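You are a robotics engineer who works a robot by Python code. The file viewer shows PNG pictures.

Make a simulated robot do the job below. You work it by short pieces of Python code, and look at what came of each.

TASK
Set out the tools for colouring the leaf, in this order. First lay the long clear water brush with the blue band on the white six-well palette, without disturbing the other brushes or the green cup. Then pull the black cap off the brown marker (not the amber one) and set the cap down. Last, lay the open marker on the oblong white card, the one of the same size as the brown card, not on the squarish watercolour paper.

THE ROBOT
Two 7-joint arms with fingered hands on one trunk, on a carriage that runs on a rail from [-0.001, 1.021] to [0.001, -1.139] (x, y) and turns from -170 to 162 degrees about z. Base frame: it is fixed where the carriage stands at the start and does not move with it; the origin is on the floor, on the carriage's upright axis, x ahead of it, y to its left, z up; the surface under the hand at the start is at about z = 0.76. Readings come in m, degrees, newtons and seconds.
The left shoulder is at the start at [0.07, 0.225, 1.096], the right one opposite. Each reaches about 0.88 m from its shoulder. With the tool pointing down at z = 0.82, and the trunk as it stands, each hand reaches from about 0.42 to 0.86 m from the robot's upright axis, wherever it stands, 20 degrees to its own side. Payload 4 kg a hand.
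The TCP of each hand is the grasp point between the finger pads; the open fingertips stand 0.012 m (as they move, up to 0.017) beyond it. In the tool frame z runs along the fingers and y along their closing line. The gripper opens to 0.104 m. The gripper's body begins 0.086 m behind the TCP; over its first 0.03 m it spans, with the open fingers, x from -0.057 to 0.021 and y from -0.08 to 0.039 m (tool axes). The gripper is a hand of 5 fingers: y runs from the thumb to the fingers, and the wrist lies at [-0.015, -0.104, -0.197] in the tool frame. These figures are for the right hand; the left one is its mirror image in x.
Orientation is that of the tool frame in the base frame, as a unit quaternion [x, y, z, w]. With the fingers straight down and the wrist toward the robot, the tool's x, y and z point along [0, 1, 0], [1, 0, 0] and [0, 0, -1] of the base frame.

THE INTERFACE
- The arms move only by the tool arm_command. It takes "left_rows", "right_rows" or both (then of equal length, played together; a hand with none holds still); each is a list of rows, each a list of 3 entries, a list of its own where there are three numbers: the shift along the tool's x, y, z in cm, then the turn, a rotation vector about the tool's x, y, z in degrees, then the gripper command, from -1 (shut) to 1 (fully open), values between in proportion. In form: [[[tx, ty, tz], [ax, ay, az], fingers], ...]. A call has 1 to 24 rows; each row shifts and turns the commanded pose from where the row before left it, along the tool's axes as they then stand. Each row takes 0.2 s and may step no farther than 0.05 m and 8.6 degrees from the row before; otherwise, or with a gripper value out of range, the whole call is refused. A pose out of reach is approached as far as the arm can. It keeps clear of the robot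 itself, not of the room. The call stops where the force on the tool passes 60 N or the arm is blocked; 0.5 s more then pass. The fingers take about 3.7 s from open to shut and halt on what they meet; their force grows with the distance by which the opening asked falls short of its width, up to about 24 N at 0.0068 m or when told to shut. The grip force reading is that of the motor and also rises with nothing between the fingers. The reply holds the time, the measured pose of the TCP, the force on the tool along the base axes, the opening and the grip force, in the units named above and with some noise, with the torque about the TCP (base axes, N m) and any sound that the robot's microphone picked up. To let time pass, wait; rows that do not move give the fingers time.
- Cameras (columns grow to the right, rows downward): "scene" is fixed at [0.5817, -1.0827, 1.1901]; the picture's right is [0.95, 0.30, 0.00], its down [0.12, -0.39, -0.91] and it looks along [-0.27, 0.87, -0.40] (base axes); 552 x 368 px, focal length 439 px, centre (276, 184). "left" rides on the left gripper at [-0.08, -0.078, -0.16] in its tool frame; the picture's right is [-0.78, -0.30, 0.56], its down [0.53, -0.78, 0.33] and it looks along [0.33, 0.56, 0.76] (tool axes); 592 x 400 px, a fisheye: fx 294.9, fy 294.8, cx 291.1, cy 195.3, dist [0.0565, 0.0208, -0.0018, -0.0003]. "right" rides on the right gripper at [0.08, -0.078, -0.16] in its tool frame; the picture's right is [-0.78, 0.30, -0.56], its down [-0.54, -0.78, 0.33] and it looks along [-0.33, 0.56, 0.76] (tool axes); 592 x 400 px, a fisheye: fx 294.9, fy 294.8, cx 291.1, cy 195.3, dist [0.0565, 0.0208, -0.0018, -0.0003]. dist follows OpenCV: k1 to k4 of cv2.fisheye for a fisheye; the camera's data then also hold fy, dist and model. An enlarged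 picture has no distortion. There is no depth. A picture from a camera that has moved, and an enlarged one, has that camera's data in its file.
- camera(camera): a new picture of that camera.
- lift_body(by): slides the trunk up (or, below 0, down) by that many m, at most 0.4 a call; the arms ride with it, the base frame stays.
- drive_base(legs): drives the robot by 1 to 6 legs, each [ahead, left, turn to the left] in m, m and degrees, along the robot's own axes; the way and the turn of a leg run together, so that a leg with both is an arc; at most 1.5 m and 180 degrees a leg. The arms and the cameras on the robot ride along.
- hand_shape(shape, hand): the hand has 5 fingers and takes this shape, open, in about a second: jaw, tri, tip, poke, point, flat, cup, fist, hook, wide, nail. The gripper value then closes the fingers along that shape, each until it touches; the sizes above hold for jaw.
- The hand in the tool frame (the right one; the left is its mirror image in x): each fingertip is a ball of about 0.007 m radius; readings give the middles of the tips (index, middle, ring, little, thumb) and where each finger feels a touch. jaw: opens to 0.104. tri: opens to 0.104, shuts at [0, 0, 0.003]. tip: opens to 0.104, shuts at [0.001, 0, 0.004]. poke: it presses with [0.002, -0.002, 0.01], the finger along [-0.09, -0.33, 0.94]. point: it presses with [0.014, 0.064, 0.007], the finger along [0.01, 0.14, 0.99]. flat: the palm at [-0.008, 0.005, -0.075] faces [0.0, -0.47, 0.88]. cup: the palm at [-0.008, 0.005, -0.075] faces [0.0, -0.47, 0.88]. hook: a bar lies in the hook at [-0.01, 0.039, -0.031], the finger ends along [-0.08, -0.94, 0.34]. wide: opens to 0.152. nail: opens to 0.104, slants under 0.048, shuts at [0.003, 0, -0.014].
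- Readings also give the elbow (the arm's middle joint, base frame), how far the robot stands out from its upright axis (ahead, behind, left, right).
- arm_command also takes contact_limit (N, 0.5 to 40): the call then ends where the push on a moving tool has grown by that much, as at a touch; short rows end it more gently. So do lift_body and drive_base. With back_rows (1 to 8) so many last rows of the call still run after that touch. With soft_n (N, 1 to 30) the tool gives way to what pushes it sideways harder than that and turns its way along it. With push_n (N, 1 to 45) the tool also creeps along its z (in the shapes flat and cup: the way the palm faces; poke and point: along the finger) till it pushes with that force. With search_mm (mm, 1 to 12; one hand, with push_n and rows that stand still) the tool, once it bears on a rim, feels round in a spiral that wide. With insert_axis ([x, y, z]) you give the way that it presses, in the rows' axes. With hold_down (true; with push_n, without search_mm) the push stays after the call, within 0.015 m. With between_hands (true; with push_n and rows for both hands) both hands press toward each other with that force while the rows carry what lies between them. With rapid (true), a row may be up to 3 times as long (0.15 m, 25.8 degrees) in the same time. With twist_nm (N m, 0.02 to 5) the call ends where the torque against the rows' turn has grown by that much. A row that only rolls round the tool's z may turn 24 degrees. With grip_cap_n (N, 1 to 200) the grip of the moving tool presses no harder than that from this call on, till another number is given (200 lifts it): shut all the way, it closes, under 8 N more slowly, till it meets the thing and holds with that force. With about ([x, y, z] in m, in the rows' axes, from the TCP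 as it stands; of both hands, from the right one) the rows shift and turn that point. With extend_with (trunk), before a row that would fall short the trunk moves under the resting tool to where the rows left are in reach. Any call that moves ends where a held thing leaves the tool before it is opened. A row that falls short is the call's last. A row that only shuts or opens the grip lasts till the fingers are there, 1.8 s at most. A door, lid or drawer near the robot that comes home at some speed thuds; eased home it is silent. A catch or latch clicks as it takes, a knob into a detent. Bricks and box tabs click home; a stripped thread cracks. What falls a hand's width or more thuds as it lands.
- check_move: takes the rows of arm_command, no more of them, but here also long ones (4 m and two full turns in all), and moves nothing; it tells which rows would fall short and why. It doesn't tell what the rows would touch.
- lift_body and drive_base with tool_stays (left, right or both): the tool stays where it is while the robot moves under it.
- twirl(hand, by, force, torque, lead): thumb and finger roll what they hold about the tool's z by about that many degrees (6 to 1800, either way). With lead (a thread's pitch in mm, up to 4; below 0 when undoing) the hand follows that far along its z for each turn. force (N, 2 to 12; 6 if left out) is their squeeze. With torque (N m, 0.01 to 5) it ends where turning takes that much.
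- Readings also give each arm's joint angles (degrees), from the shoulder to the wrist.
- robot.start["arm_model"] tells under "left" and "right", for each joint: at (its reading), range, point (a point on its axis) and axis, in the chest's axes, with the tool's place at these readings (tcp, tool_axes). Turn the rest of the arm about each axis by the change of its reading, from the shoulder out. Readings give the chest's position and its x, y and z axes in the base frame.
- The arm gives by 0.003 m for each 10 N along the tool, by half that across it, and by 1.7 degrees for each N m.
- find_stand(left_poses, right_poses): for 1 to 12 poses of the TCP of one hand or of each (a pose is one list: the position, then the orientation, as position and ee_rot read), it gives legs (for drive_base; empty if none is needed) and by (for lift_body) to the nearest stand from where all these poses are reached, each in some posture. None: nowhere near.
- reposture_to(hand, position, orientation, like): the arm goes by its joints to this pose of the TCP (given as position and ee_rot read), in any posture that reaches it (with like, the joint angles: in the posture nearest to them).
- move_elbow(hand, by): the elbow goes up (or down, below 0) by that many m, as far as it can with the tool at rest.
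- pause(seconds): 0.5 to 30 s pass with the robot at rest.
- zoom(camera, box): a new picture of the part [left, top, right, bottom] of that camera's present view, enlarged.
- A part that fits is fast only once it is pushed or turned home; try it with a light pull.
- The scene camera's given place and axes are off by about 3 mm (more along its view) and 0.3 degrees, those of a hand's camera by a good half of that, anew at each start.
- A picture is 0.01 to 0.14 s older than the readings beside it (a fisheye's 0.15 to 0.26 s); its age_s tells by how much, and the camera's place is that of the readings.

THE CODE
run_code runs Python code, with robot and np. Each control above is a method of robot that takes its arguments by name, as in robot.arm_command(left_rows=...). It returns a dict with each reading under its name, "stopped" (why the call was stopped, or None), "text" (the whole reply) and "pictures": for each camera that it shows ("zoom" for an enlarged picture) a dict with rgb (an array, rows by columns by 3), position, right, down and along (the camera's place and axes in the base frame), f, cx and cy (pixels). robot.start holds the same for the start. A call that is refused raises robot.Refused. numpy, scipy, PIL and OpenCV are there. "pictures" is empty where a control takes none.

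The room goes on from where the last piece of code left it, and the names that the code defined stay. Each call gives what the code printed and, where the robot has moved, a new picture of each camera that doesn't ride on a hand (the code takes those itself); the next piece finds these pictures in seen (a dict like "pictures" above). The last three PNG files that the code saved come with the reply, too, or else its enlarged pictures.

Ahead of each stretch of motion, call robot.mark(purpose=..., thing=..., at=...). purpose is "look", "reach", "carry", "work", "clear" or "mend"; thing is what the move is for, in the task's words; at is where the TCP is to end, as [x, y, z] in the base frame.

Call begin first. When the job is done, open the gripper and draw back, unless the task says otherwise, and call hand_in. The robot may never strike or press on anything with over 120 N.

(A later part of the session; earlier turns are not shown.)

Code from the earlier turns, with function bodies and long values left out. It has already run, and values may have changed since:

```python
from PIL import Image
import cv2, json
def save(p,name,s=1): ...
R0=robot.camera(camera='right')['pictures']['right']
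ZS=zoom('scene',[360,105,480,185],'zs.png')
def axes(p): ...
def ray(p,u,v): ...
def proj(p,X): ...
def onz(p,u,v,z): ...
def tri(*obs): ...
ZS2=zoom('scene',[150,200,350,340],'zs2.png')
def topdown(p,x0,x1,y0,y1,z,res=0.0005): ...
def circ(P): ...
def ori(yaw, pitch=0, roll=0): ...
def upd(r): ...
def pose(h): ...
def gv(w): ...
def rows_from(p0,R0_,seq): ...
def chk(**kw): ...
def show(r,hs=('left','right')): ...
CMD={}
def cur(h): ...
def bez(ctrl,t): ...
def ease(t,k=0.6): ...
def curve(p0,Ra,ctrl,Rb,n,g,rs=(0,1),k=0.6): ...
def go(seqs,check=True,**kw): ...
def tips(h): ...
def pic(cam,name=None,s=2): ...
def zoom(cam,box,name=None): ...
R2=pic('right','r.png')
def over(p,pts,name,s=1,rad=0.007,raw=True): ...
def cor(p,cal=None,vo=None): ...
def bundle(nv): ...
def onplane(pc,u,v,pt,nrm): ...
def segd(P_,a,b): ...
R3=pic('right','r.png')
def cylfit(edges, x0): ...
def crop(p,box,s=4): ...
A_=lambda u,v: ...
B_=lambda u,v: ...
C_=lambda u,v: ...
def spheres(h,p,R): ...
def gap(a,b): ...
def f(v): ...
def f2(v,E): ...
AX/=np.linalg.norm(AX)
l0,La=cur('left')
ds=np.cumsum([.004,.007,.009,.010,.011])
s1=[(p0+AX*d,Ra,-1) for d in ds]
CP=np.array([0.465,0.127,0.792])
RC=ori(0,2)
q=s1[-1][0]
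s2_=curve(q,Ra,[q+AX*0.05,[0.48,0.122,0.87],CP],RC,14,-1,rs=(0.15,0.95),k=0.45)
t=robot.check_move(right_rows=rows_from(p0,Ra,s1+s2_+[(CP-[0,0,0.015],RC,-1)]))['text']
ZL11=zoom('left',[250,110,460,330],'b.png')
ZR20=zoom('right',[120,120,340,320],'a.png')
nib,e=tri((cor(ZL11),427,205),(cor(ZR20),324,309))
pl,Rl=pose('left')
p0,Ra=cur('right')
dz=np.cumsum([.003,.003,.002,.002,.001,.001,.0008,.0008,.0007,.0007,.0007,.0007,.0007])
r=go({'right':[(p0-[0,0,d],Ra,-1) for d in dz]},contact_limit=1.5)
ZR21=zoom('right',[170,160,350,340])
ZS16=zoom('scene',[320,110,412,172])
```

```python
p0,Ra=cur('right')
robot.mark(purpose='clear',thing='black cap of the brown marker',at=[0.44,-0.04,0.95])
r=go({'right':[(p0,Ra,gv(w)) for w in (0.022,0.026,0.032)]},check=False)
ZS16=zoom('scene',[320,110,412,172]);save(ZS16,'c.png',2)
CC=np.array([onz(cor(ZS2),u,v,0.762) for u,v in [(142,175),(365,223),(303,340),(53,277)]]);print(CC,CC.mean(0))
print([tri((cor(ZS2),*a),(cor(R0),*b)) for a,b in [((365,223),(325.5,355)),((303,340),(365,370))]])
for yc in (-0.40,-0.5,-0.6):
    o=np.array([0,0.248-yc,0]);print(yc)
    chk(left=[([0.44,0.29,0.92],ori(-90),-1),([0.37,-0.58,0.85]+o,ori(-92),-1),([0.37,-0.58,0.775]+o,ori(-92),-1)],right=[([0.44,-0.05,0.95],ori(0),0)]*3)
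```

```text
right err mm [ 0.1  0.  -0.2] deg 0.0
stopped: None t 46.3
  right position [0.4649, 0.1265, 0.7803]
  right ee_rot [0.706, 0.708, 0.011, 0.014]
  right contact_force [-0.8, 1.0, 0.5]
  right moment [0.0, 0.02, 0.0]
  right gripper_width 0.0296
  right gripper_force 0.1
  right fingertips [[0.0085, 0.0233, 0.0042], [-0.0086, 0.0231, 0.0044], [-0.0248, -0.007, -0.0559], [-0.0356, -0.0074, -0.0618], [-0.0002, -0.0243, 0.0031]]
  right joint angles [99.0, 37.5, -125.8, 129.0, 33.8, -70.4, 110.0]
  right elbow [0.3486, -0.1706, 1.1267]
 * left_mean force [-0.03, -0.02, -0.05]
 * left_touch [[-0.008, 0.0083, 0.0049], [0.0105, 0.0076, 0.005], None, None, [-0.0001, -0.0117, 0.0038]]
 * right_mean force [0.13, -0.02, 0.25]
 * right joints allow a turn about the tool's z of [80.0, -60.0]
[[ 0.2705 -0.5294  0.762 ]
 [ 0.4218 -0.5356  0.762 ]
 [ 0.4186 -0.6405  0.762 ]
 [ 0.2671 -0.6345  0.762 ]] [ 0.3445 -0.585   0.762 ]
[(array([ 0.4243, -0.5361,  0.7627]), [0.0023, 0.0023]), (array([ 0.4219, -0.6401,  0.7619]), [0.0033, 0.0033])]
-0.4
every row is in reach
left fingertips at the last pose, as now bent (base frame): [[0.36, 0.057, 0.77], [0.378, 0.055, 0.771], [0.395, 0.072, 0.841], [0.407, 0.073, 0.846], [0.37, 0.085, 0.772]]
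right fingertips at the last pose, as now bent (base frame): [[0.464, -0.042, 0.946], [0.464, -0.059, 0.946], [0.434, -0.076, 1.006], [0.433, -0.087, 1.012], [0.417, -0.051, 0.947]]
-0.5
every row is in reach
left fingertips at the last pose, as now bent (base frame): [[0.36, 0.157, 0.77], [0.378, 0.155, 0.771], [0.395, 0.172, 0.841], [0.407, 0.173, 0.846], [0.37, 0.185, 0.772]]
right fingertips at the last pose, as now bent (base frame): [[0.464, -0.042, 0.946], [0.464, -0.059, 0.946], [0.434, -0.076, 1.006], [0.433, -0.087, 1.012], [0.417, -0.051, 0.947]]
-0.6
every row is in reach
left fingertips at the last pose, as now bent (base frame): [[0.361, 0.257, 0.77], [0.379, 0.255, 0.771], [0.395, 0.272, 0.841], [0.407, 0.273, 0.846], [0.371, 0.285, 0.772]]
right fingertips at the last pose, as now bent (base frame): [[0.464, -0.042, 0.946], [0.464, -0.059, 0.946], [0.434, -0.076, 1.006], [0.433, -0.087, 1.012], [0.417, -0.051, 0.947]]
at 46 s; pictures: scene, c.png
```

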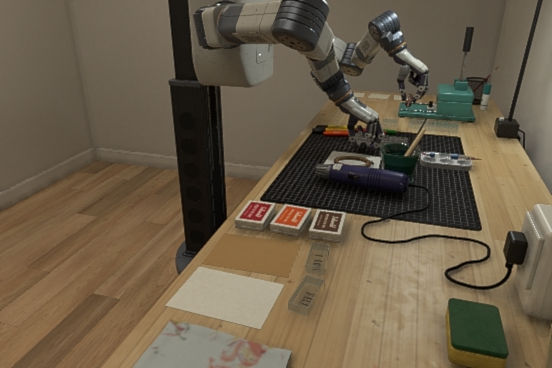

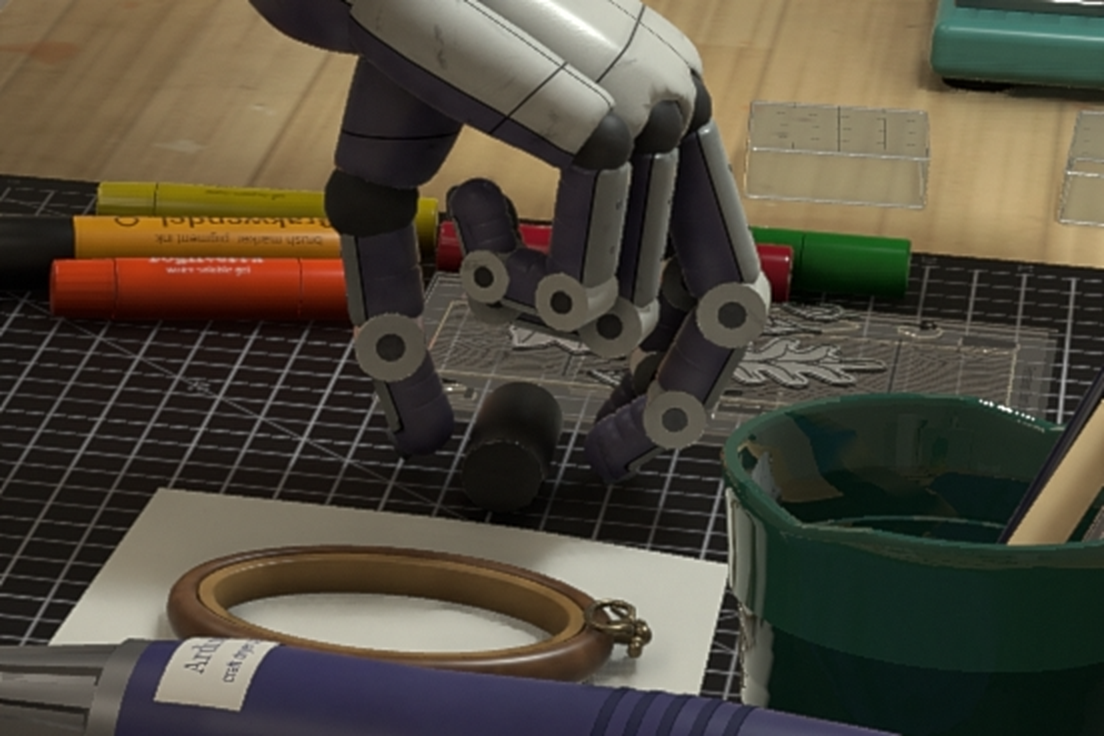

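```python
p0,Ra=cur('right');l0,La=cur('left')
sr=curve(p0,Ra,[p0+[0,0,0.11],[0.47,0.10,1.0],[0.55,-0.06,1.01]],ori(0,5),15,lambda t: gv(0.032) if t<0.2 else gv(0.07),k=0.85);sr+=[sr[-1]]*5
LC=np.array([0.372,0.213,0.875])
sl=[(l0,La,-1)]*4+curve(l0,La,[[0.47,0.29,0.89],LC],ori(-90,0),16,-1,k=0.85)
g_=[gap(a,b)[0] for a,b in zip(sl,sr)];print(g_);assert min(g_)>0.035
robot.mark(purpose='carry',thing='open brown marker',at=[0.37,-0.585,0.776])
r=go({'right':sr,'left':sl},grip_cap_n=14)
R4=pic('right','r.png');L3=pic('left','l.png')
```

```text
[0.107, 0.102, 0.092, 0.082, 0.065, 0.048, 0.039, 0.045, 0.068, 0.102, 0.142, 0.182, 0.218, 0.235, 0.234, 0.228, 0.223, 0.22, 0.218, 0.217]
right err mm [ 1.3 -2.   0. ] deg 0.16
left err mm [-0.6 -0.8  0.1] deg 0.26
stopped: None t 50.8
  right position [0.5513, -0.062, 1.01]
  right ee_rot [0.707, 0.706, 0.032, 0.031]
  right contact_force [0.4, -0.2, 0.2]
  right moment [-0.02, -0.01, -0.02]
  right gripper_width 0.0722
  right gripper_force 0.1
  right fingertips [[0.0091, 0.0421, 0.0036], [-0.0079, 0.0422, 0.0039], [-0.0248, -0.007, -0.0559], [-0.0356, -0.0074, -0.0618], [-0.0006, -0.0428, 0.0035]]
  right joint angles [129.4, 67.9, -118.2, 115.3, 74.7, -63.0, 51.4]
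  right elbow [0.1877, -0.2875, 1.1764]
  left position [0.3714, 0.2122, 0.8751]
  left ee_rot [1.0, -0.002, 0.001, 0.0]
  left contact_force [0.0, 0.4, 0.3]
  left moment [0.02, 0.01, 0.01]
  left gripper_width 0.0121
  left gripper_force 14.0
  left fingertips [[-0.0089, 0.0118, 0.0034], [0.0084, 0.013, 0.0036], [0.0254, -0.0045, -0.0659], [0.0369, -0.006, -0.0714], [-0.0001, -0.0177, 0.0036]]
  left joint angles [56.7, 24.8, -59.2, 122.2, 73.8, -80.6, -5.2]
  left elbow [0.3392, 0.5981, 0.9299]
 * left_touch [[-0.0084, 0.0082, 0.0044], [0.0087, 0.008, 0.0046], None, None, [0.0002, -0.0121, 0.0036]]
 * left joints allow a turn about the tool's z of [180.0, -150.0]
 * right joints allow a turn about the tool's z of [150.0, -190.0]
at 51 s; pictures: scene, r.png, l.png
```

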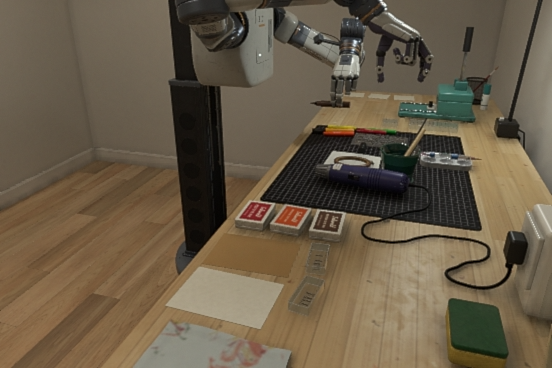

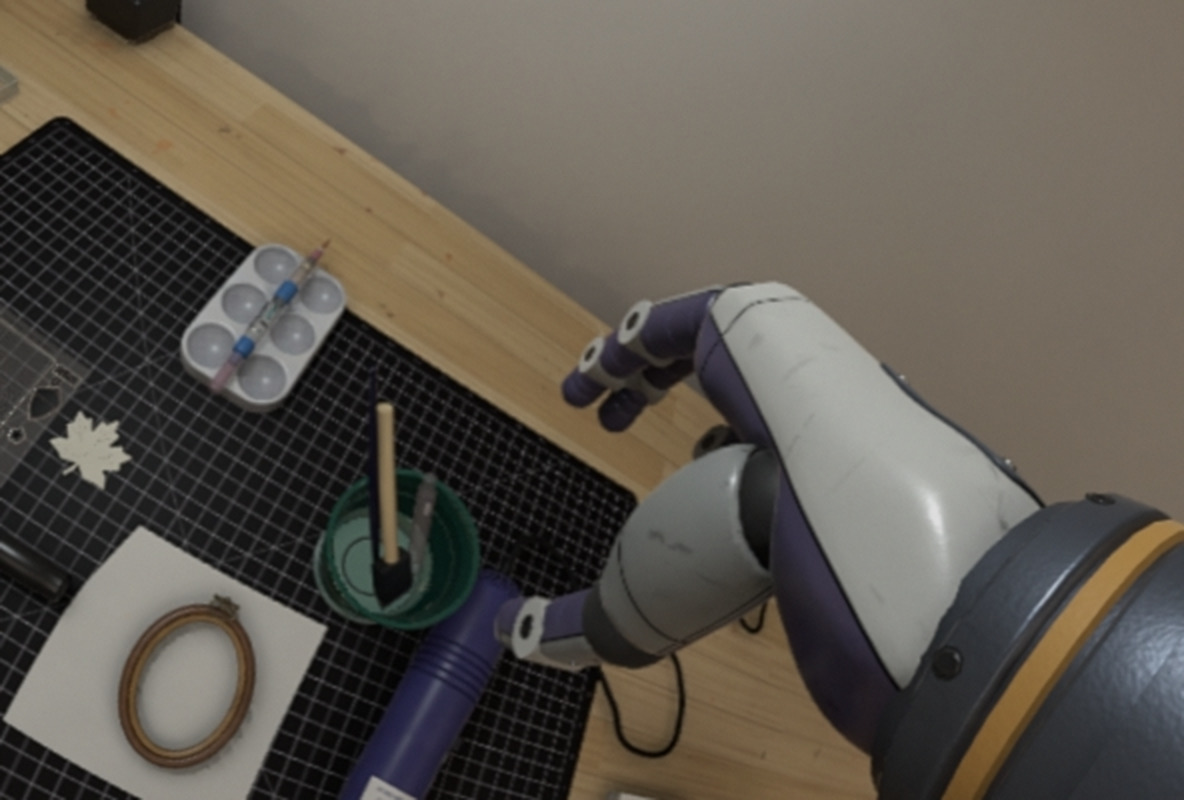

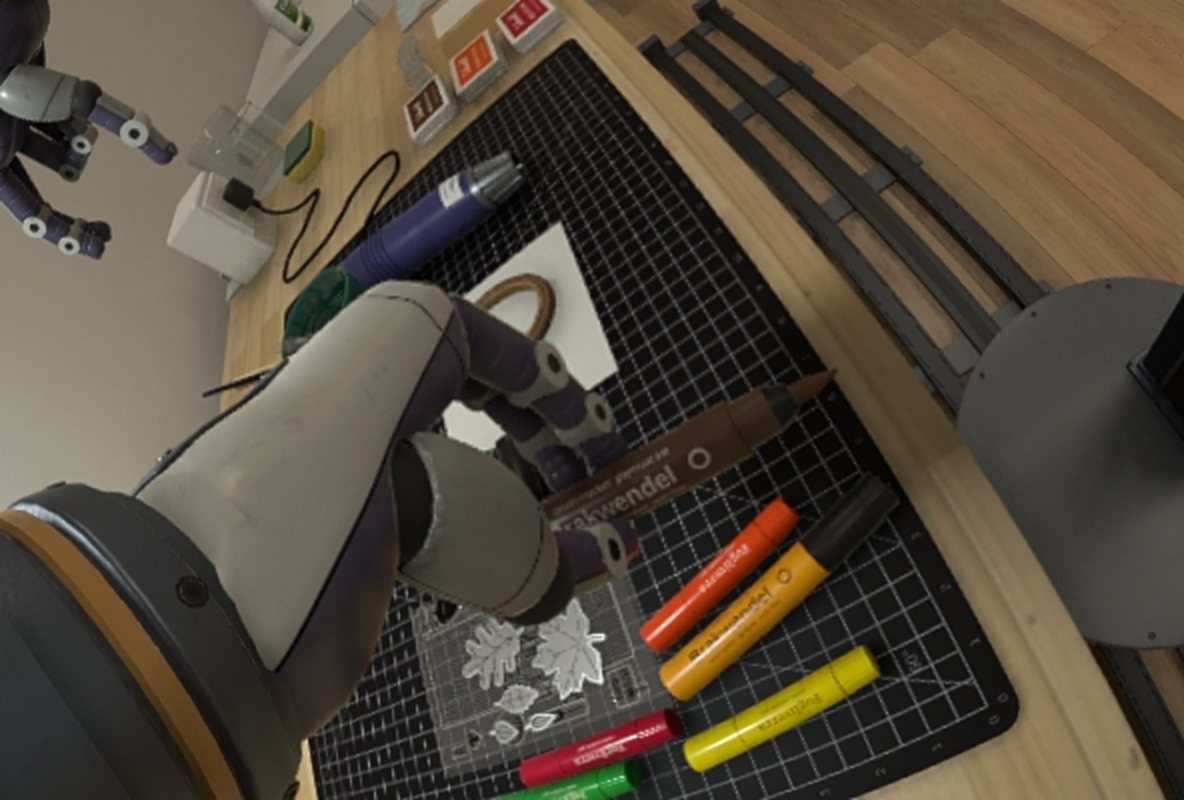

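```python
ZL12=zoom('left',[85,0,245,110]);save(ZL12,'a.png',2)
Image.fromarray(crop(R2,(400,90,592,282),5)).save('b.png')
Image.fromarray(crop(R3,(320,0,480,130),6)).save('c.png')
print('bottle base',tri((cor(L3),150,19),(cor(R2),511,203)))
print('box corner',tri((cor(L3),176.5,2.5),(cor(R2),521,249)))
```

```text
bottle base (array([ 0.6979, -1.0589,  0.8173]), [0.004, 0.004])
box corner (array([ 0.5385, -0.9211,  0.8222]), [0.0199, 0.0199])
at 51 s; pictures: a.png, b.png, c.png
```

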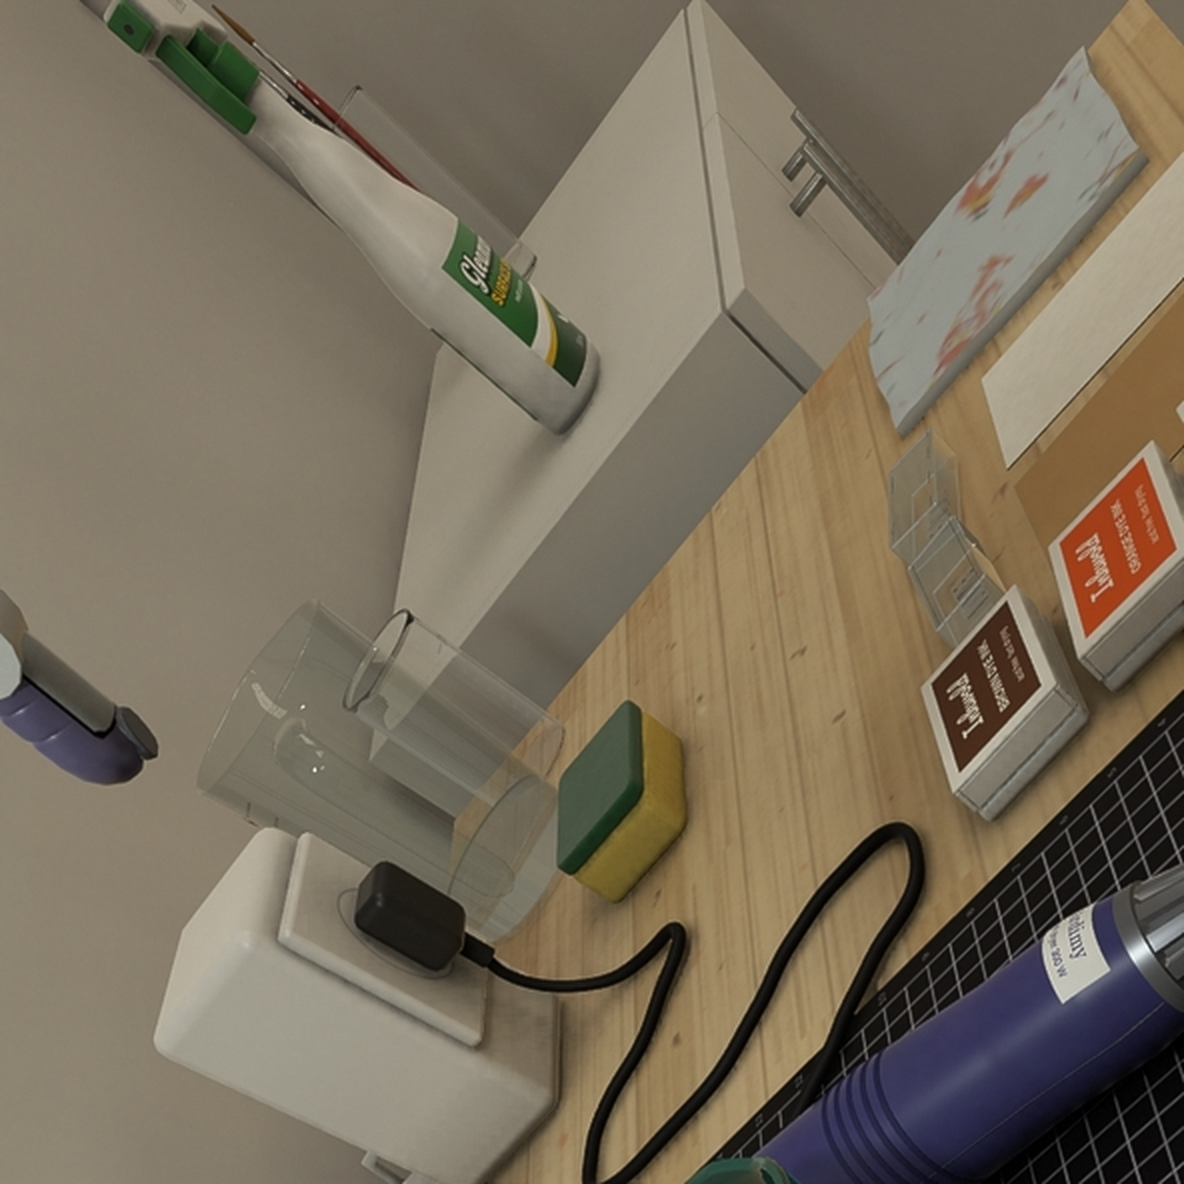

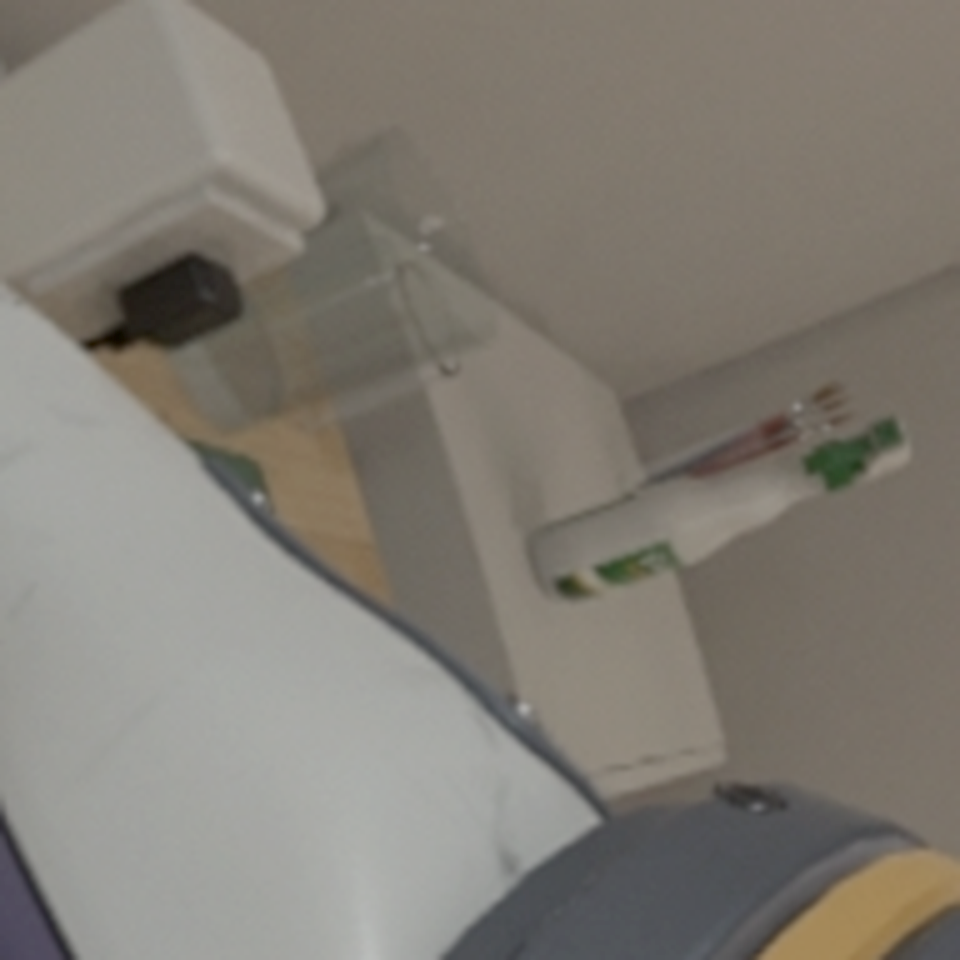

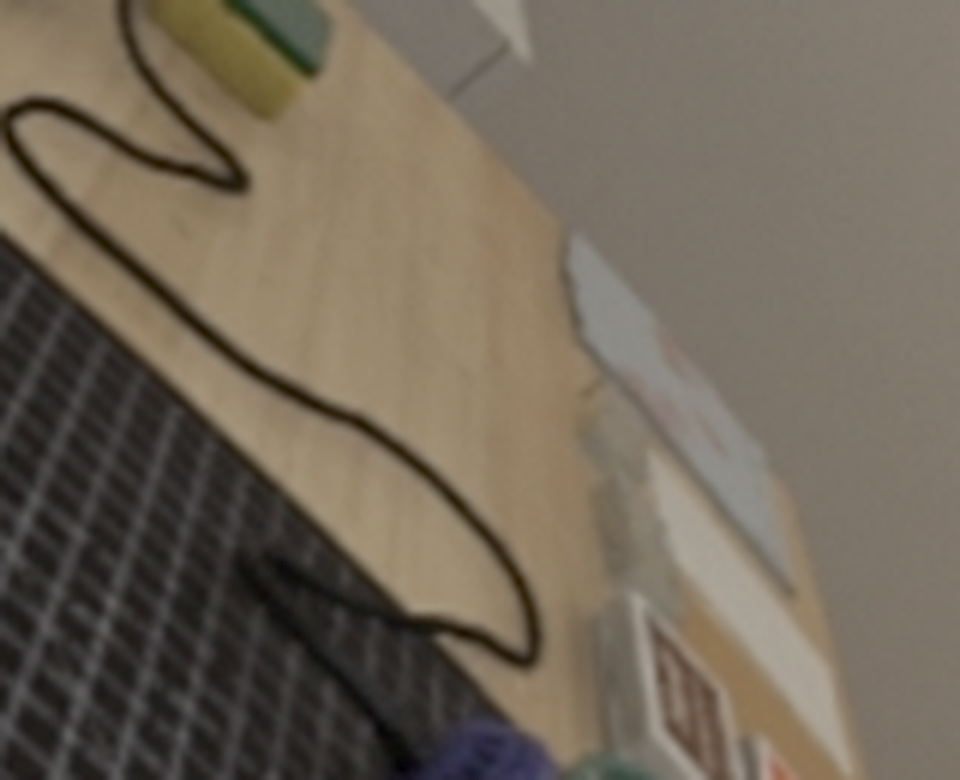

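```python
c=cor(ZL12);b=cor(R2)
print('nozzle',tri((c,64,14),(b,400+884/5,90+436/5)))
print('cabinet corner',tri((c,372,145),(b,400+528/5*1.0,90+790/5)))
print('glass base',onz(c,268,371,0.762),'glass top',tri((c,190,330),(b,400+428/5,90+318/5)))
print('jug base',onz(c,252,430,0.762))
print('card corners',onz(c,491,189,0.762),onz(c,504,234,0.762))
```

```text
nozzle (array([ 0.7066, -1.0868,  1.0581]), [0.0005, 0.0005])
cabinet corner (array([ 0.5502, -1.0365,  0.7711]), [0.0053, 0.0053])
glass base [ 0.8047 -0.8182  0.762 ] glass top (array([ 0.8242, -0.8271,  0.846 ]), [0.0007, 0.0007])
jug base [ 0.8355 -0.716   0.762 ]
card corners [ 0.4151 -0.6293  0.762 ] [ 0.4191 -0.5259  0.762 ]
at 51 s; pictures: none, as the robot has not moved
```

```python
robot.mark(purpose='carry',thing='open brown marker',at=[0.37,-0.583,0.776])
r=upd(robot.drive_base(legs=[[0,-0.795,0]]));CMD.clear();show(r);print(r['robot x, y, heading'])
L4=pic('left','l.png');ZL13=zoom('left',[200,60,480,340]);save(ZL13,'a.png',2)
ZS17=zoom('scene',[130,170,340,340]);save(ZS17,'c.png',2)
```

```text
stopped: None t 55.7
  left position [0.3729, -0.5815, 0.8753]
  left ee_rot [1.0, -0.002, 0.0, 0.0]
  left contact_force [0.0, 0.2, -0.3]
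  left moment [0.0, -0.01, -0.03]
  left gripper_width 0.012
  left gripper_force 14.3
  left fingertips [[-0.0089, 0.0118, 0.0034], [0.0084, 0.013, 0.0036], [0.0254, -0.0045, -0.0659], [0.0369, -0.006, -0.0714], [-0.0001, -0.0177, 0.0036]]
  left joint angles [56.7, 24.8, -59.2, 122.2, 73.8, -80.6, -5.1]
  left elbow [0.3401, -0.1934, 0.9311]
  right position [0.5504, -0.8552, 1.0089]
  right ee_rot [0.707, 0.705, 0.032, 0.031]
  right contact_force [-0.9, -0.5, 0.2]
  right moment [-0.02, 0.01, 0.02]
  right gripper_width 0.0722
  right gripper_force 0.1
  right fingertips [[0.0091, 0.0421, 0.0036], [-0.0079, 0.0422, 0.0039], [-0.0248, -0.007, -0.0559], [-0.0356, -0.0074, -0.0618], [-0.0006, -0.0428, 0.0035]]
  right joint angles [129.4, 68.0, -118.2, 115.4, 74.7, -63.0, 51.5]
  right elbow [0.1853, -1.0808, 1.1771]
 * left_touch [[-0.0093, 0.0081, 0.004], [0.0082, 0.008, 0.0043], None, None, [0.0007, -0.0119, 0.0038]]
[-0.001, -0.546, -0.4]
at 56 s; pictures: scene, l.png, a.png, c.png
```

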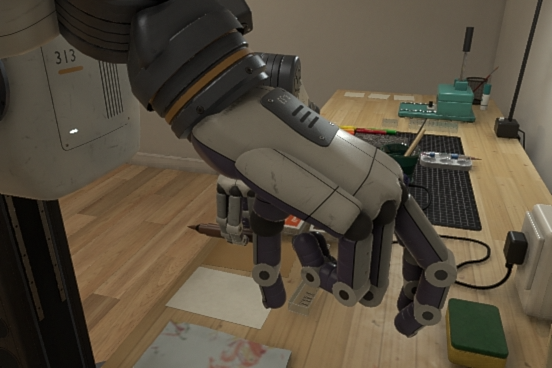

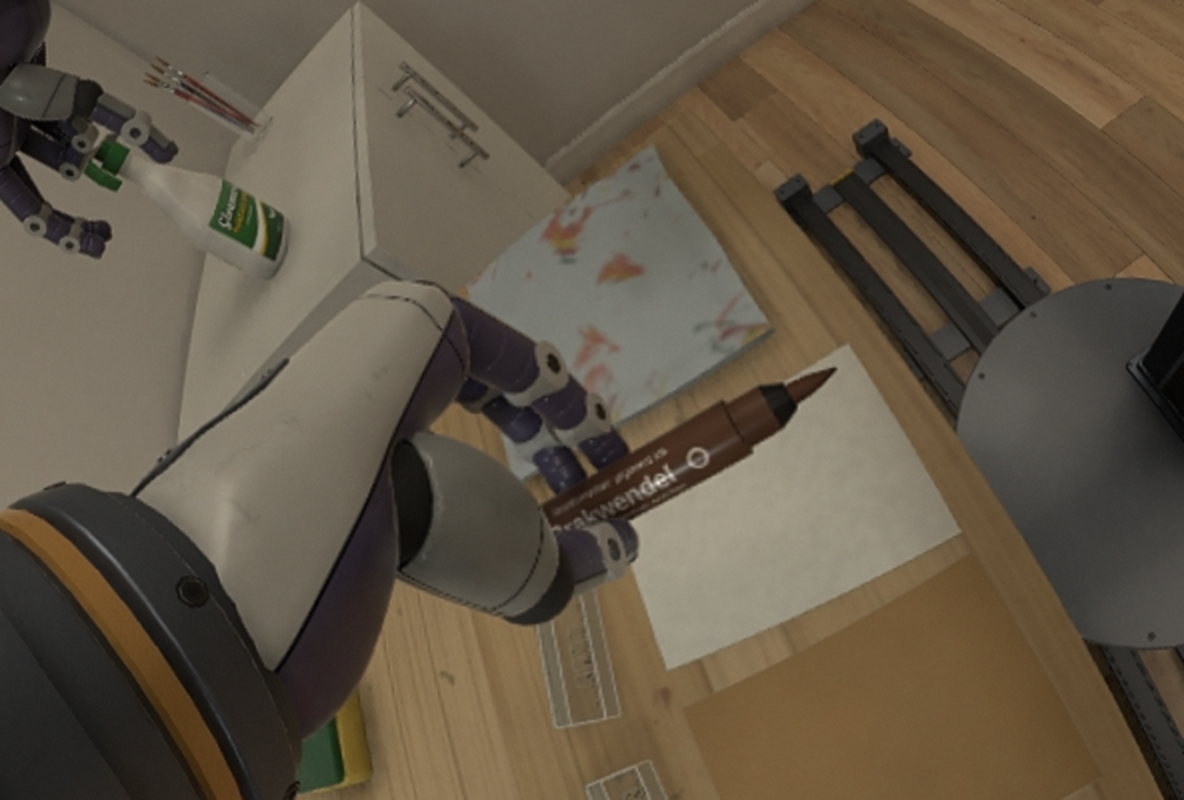

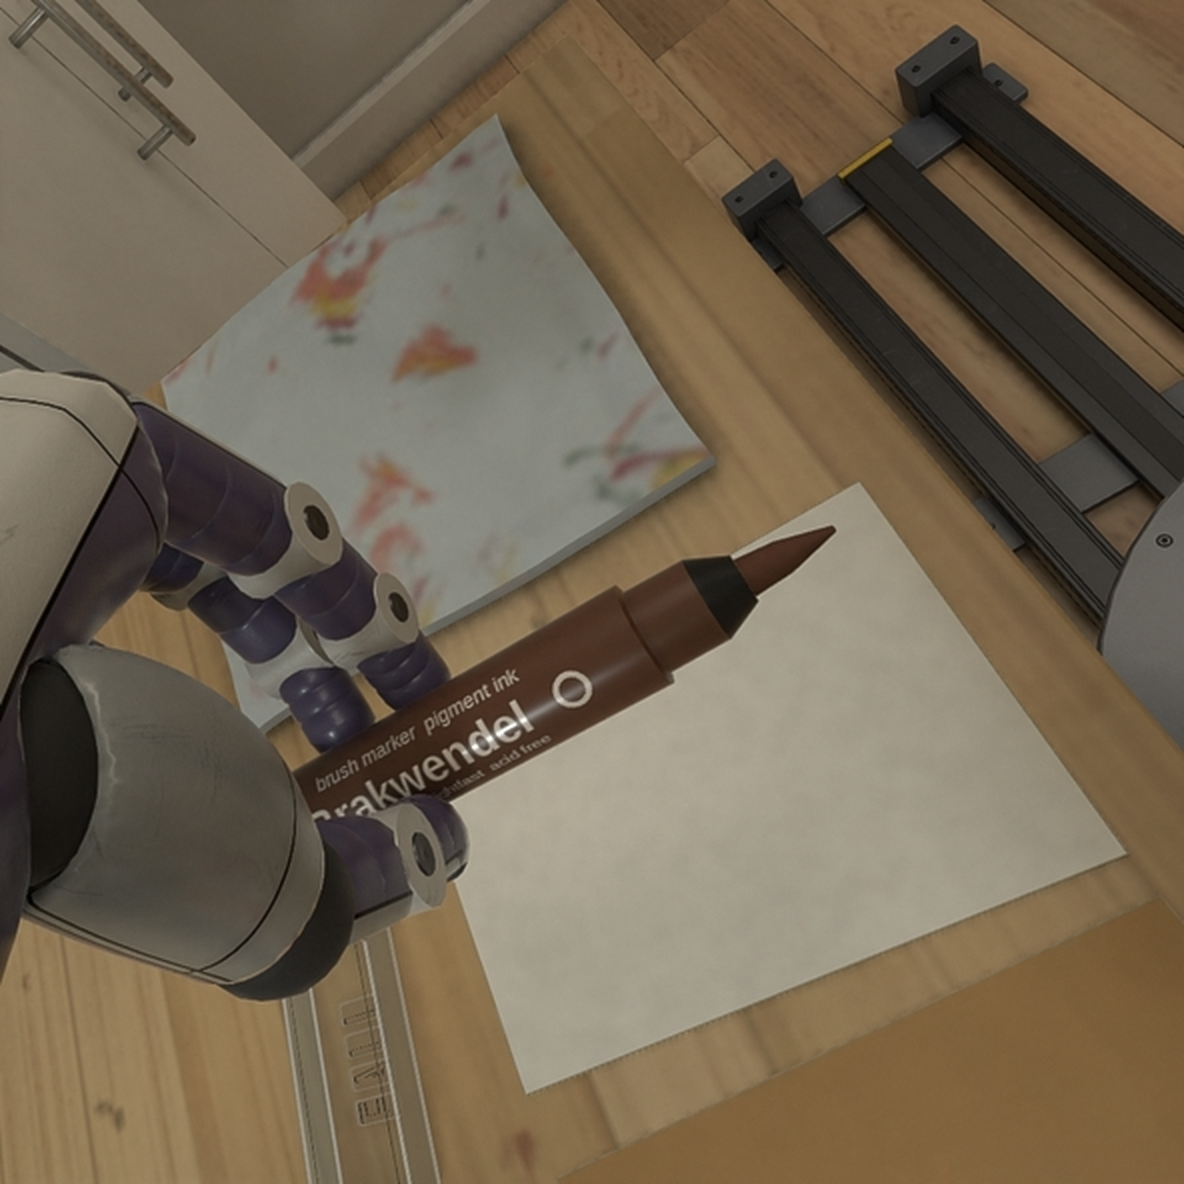

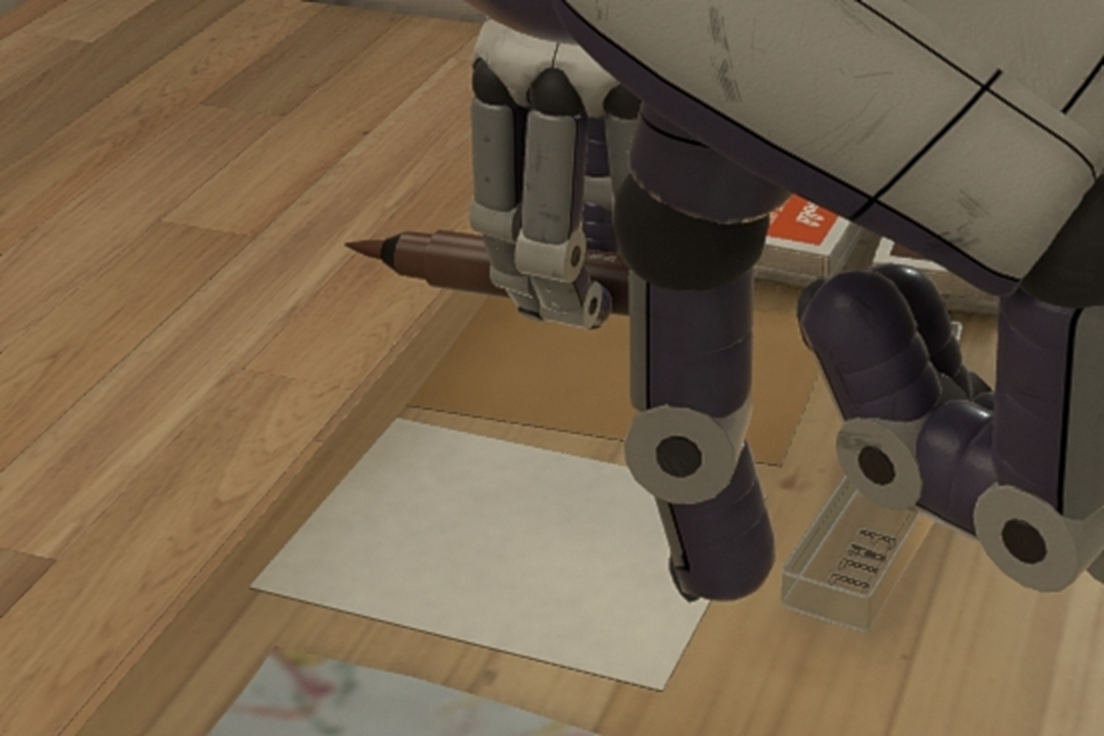

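```python
a,b=cor(ZL13),cor(ZS17)
K=[tri((a,u/2,v/2),(b,w/2,x/2)) for u,v,w,x in [(859,483,251,587),(1127,854,398,418)]]+[tri((a,526/2,1093/2),(cor(ZS2),365,223))]
print(K)
Kl=np.array([onz(a,u/2,v/2,0.762) for u,v in [(859,483),(1127,854),(526,1093)]]);print(Kl)
ctr=(Kl[0]+Kl[2])/2
nib,e=tri((a,835/2,529/2),(b,345/2,244/2));pl,Rl=pose('left');print('centre',ctr,'nib',nib,e,Rl.inv().apply(nib-pl))
l0,La=cur('left')
Q=np.array([ctr[0]+0.0235,ctr[1]-0.003,0.796]);print(Q)
assert np.linalg.norm(Q[:2]-l0[:2])<0.015
robot.mark(purpose='carry',thing='open brown marker',at=[float(Q[0]),float(Q[1]),0.776])
r=go({'left':curve(l0,La,[Q+[0,0,0.03],Q],ori(-90,0),8,-1,k=0.9)},grip_cap_n=9)
ZS18=zoom('scene',[150,235,300,335]);save(ZS18,'c.png',2);ZL14=zoom('left',[200,60,480,340],'a.png')
```

```text
[(array([ 0.2678, -0.6338,  0.7612]), [0.0007, 0.0007]), (array([ 0.2712, -0.5283,  0.7615]), [0.0005, 0.0005]), (array([ 0.4223, -0.5339,  0.7615]), [0.0011, 0.0011])]
[[ 0.2685 -0.6331  0.762 ]
 [ 0.2717 -0.528   0.762 ]
 [ 0.4231 -0.5334  0.762 ]]
centre [ 0.3458 -0.5832  0.762 ] nib [ 0.284  -0.5778  0.8683] [0.0002, 0.0002] [-0.0889 -0.0033  0.007 ]
[ 0.3693 -0.5862  0.796 ]
left err mm [-0.2021 -0.3605 -0.9   ] deg 0.11
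stopped: None t 57.6
  left position [0.3691, -0.5866, 0.7951]
  left ee_rot [1.0, 0.0, 0.0, -0.001]
  left contact_force [0.8, 1.0, 0.3]
  left moment [-0.03, 0.01, 0.0]
  left gripper_width 0.0121
  left gripper_force 8.5
  left fingertips [[-0.0101, 0.0114, 0.0053], [0.0091, 0.0127, 0.0042], [0.0254, -0.0045, -0.0659], [0.0369, -0.006, -0.0714], [-0.0001, -0.0177, 0.0036]]
  left joint angles [48.5, 26.3, -64.9, 119.5, 65.2, -73.3, -10.5]
  left elbow [0.3102, -0.1851, 0.8924]
 * left_touch [[-0.01, 0.0071, 0.0044], [0.0089, 0.0083, 0.0036], None, None, [0.0002, -0.0123, 0.0041]]
 * left joints allow a turn about the tool's z of [180.0, -80.0]
at 58 s; pictures: scene, c.png, a.png
```

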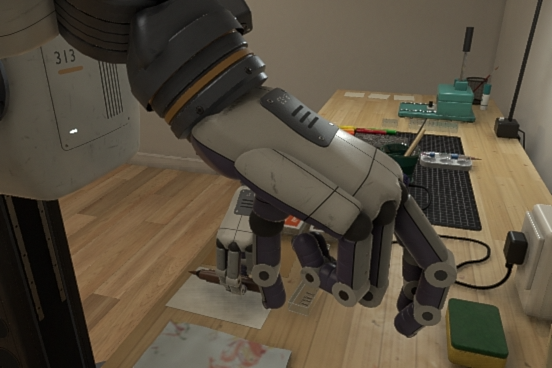

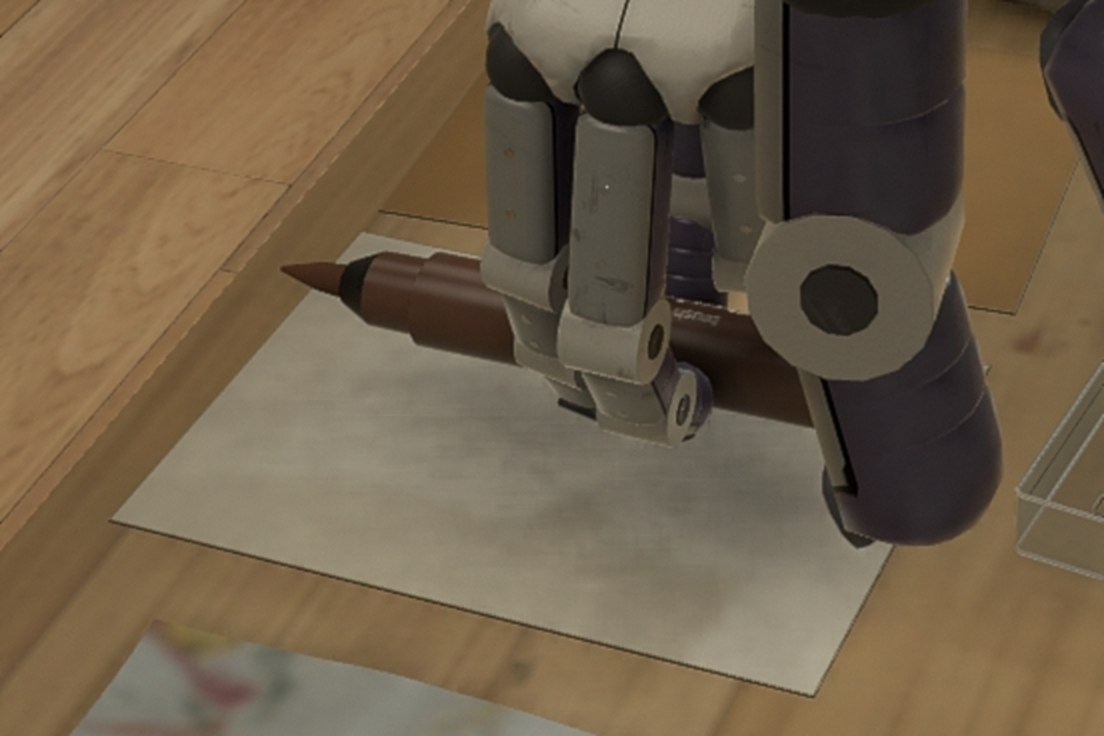

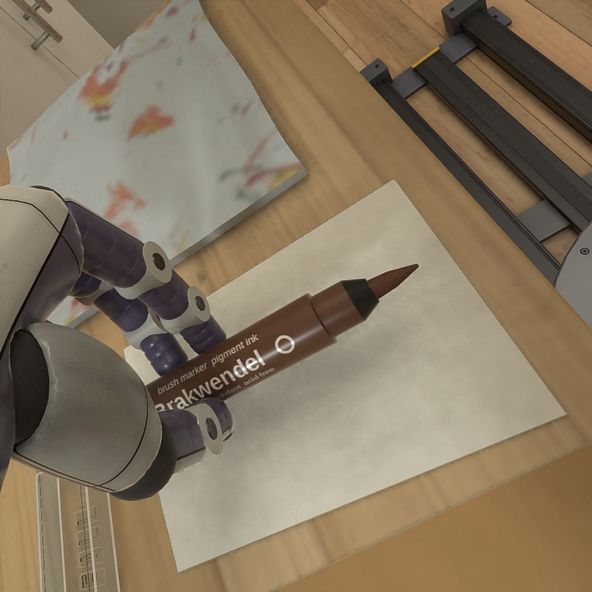

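```python
l0,La=cur('left')
dz=np.cumsum([.003,.004,.004,.003,.002,.001,.001,.0008,.0008,.0008,.0008,.0008,.0008,.0008])
r=go({'left':[(l0+[0.0025*min(1,d/0.014),0,-d],La,-1) for d in dz]},contact_limit=1.5)
ZS18=zoom('scene',[150,235,300,335]);save(ZS18,'c.png',2);ZL14=zoom('left',[200,60,520,380],'a.png')
```

```text
left err mm [-0.7021 -1.0605  1.5   ] deg 0.23
stopped: stopped in row 13 (left hand): the force on the tool changed by as much as was asked; the commanded pose now lies on the row's line, as far along as the tool got t 60.7
  left position [0.3711, -0.5873, 0.7739]
  left ee_rot [1.0, -0.002, 0.0, 0.0]
  left contact_force [0.5, 0.5, 0.4]
  left moment [0.0, 0.02, -0.04]
  left gripper_width 0.0121
  left gripper_force 9.0
  left fingertips [[-0.0101, 0.0114, 0.0053], [0.0091, 0.0127, 0.0042], [0.0254, -0.0045, -0.0659], [0.0369, -0.006, -0.0714], [-0.0001, -0.0177, 0.0036]]
  left joint angles [46.8, 26.6, -66.0, 117.8, 63.8, -71.2, -12.6]
  left elbow [0.3017, -0.1859, 0.8875]
 * left_touch [[-0.0101, 0.0075, 0.0031], [0.009, 0.0083, 0.0042], None, None, [0.0004, -0.0114, 0.0031]]
 * left joints allow a turn about the tool's z of [180.0, -80.0]
 * stopped in row 13 (left hand) the force on the tool changed by as much as was asked; the commanded pose now lies on the row's line, as far along as the tool got
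at 61 s; pictures: scene, c.png, a.png
```

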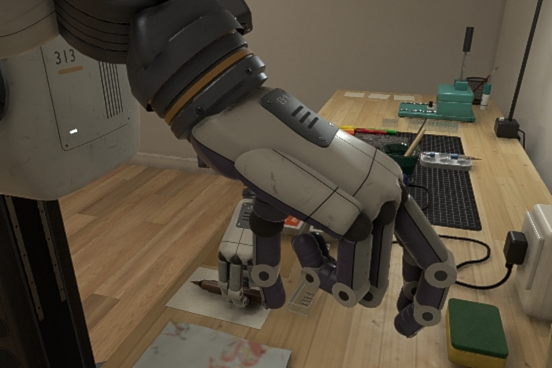

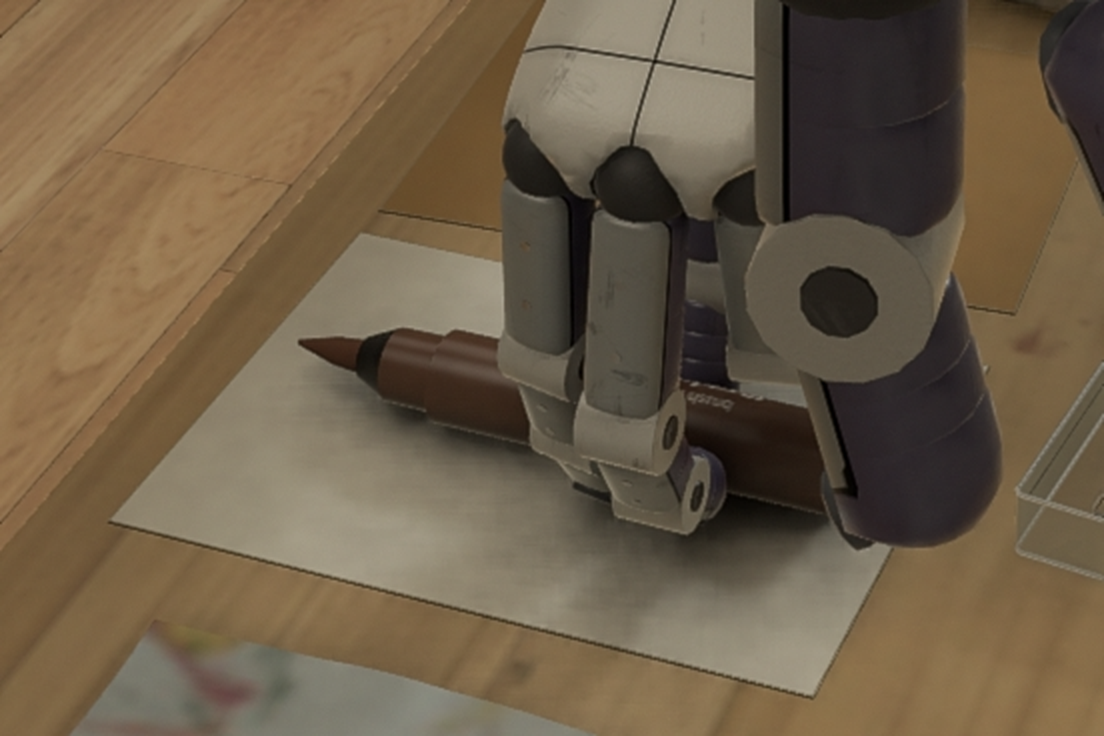

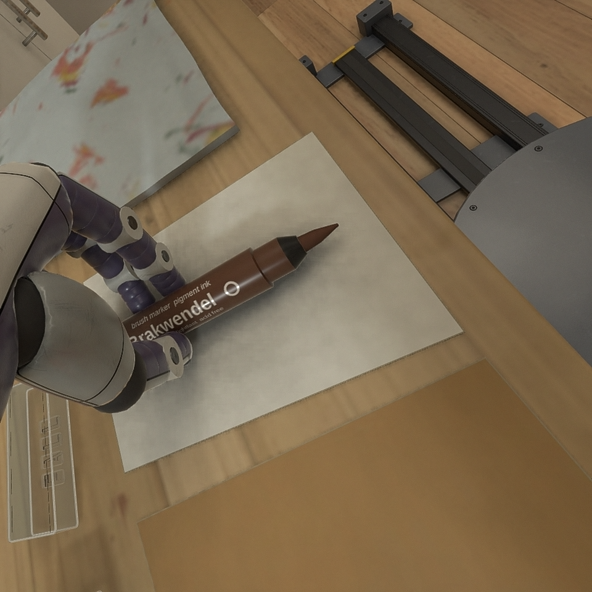

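```python
CMD.pop('left',None);l0,La=cur('left')
END=np.array([0.39,-0.50,0.93])
robot.mark(purpose='clear',thing='open brown marker',at=[float(v) for v in END])
s_=[(l0,La,gv(w)) for w in (0.022,0.026,0.033)]+curve(l0,La,[l0+[0,0,0.06],l0+[0,0,0.13],END],La,11,lambda t: gv(0.033) if t<0.25 else 1.0,k=0.9)
r=go({'left':s_})
ZS19=zoom('scene',[150,235,300,335],'c.png');L5=pic('left','l.png');ZS20=zoom('scene',[380,115,490,188],'b.png')
```

```text
left err mm [-0.9  0.5 -0.1] deg 0.11
stopped: None t 65.0
  left position [0.3891, -0.4995, 0.9299]
  left ee_rot [1.0, -0.002, 0.001, 0.0]
  left contact_force [-0.7, -0.3, 0.0]
  left moment [-0.03, 0.04, 0.01]
  left gripper_width 0.098
  left gripper_force 0.1
  left fingertips [[-0.0093, 0.0575, 0.0039], [0.0089, 0.0595, 0.004], [0.0254, -0.0071, -0.0552], [0.0368, -0.0092, -0.0619], [-0.0003, -0.0597, 0.0008]]
  left joint angles [59.9, 36.5, -48.5, 124.5, 88.9, -84.8, -11.5]
  left elbow [0.322, -0.1338, 0.9641]
 * left joints allow a turn about the tool's z of [180.0, -160.0]
at 67 s; pictures: scene, c.png, l.png, b.png
```

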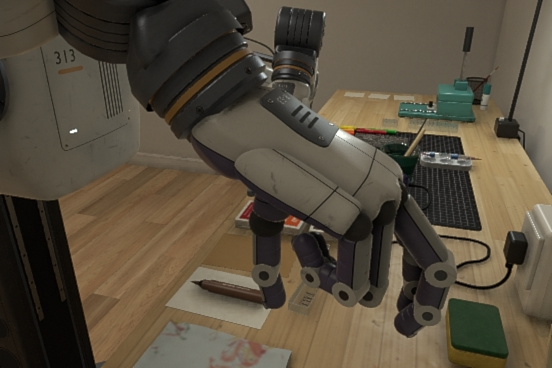

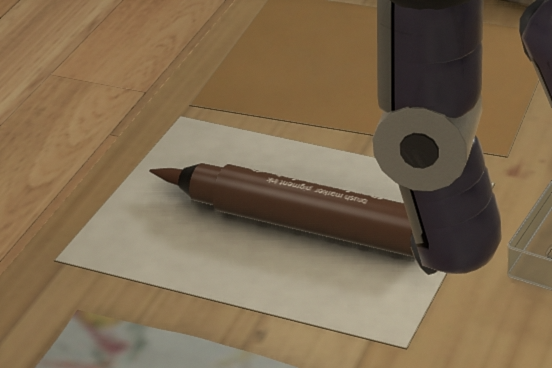

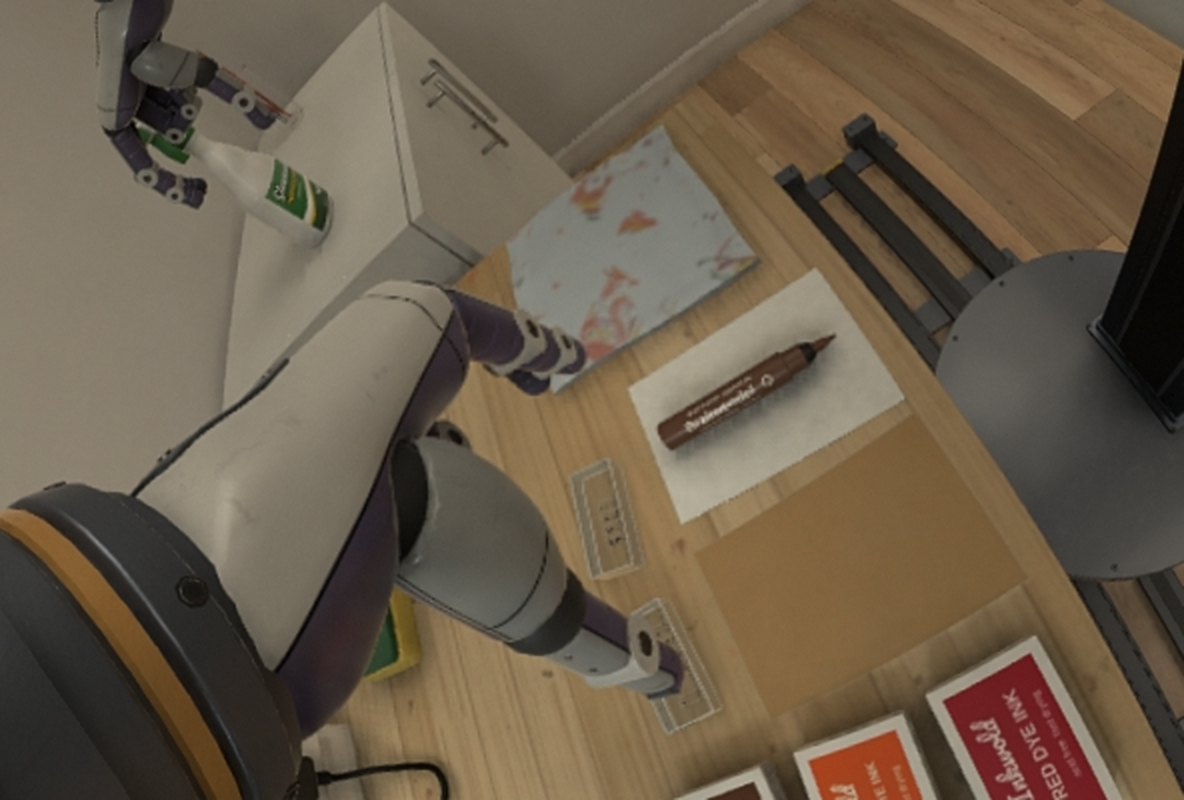

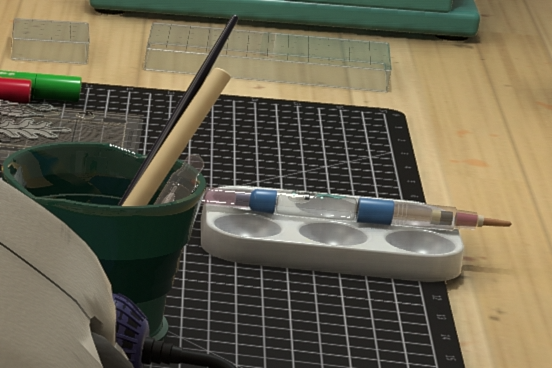

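```python
import time;time.sleep(2.5)
Z=zoom('scene',[150,235,300,335],'c.png');Zb=zoom('scene',[360,105,480,185])
Image.fromarray(np.hstack([ZS['rgb'],Zb['rgb']])).save('b.png')
g1=cv2.cvtColor(ZS19['rgb'],cv2.COLOR_RGB2GRAY)[150:260,140:400].astype(np.float32);g2=cv2.cvtColor(Z['rgb'],cv2.COLOR_RGB2GRAY)[150:260,140:400].astype(np.float32)
print(cv2.phaseCorrelate(g1,g2))
```

```text
((0.06516657005357729, -0.015695224682929165), 0.9946710583604412)
at 69 s; pictures: c.png, b.png
```

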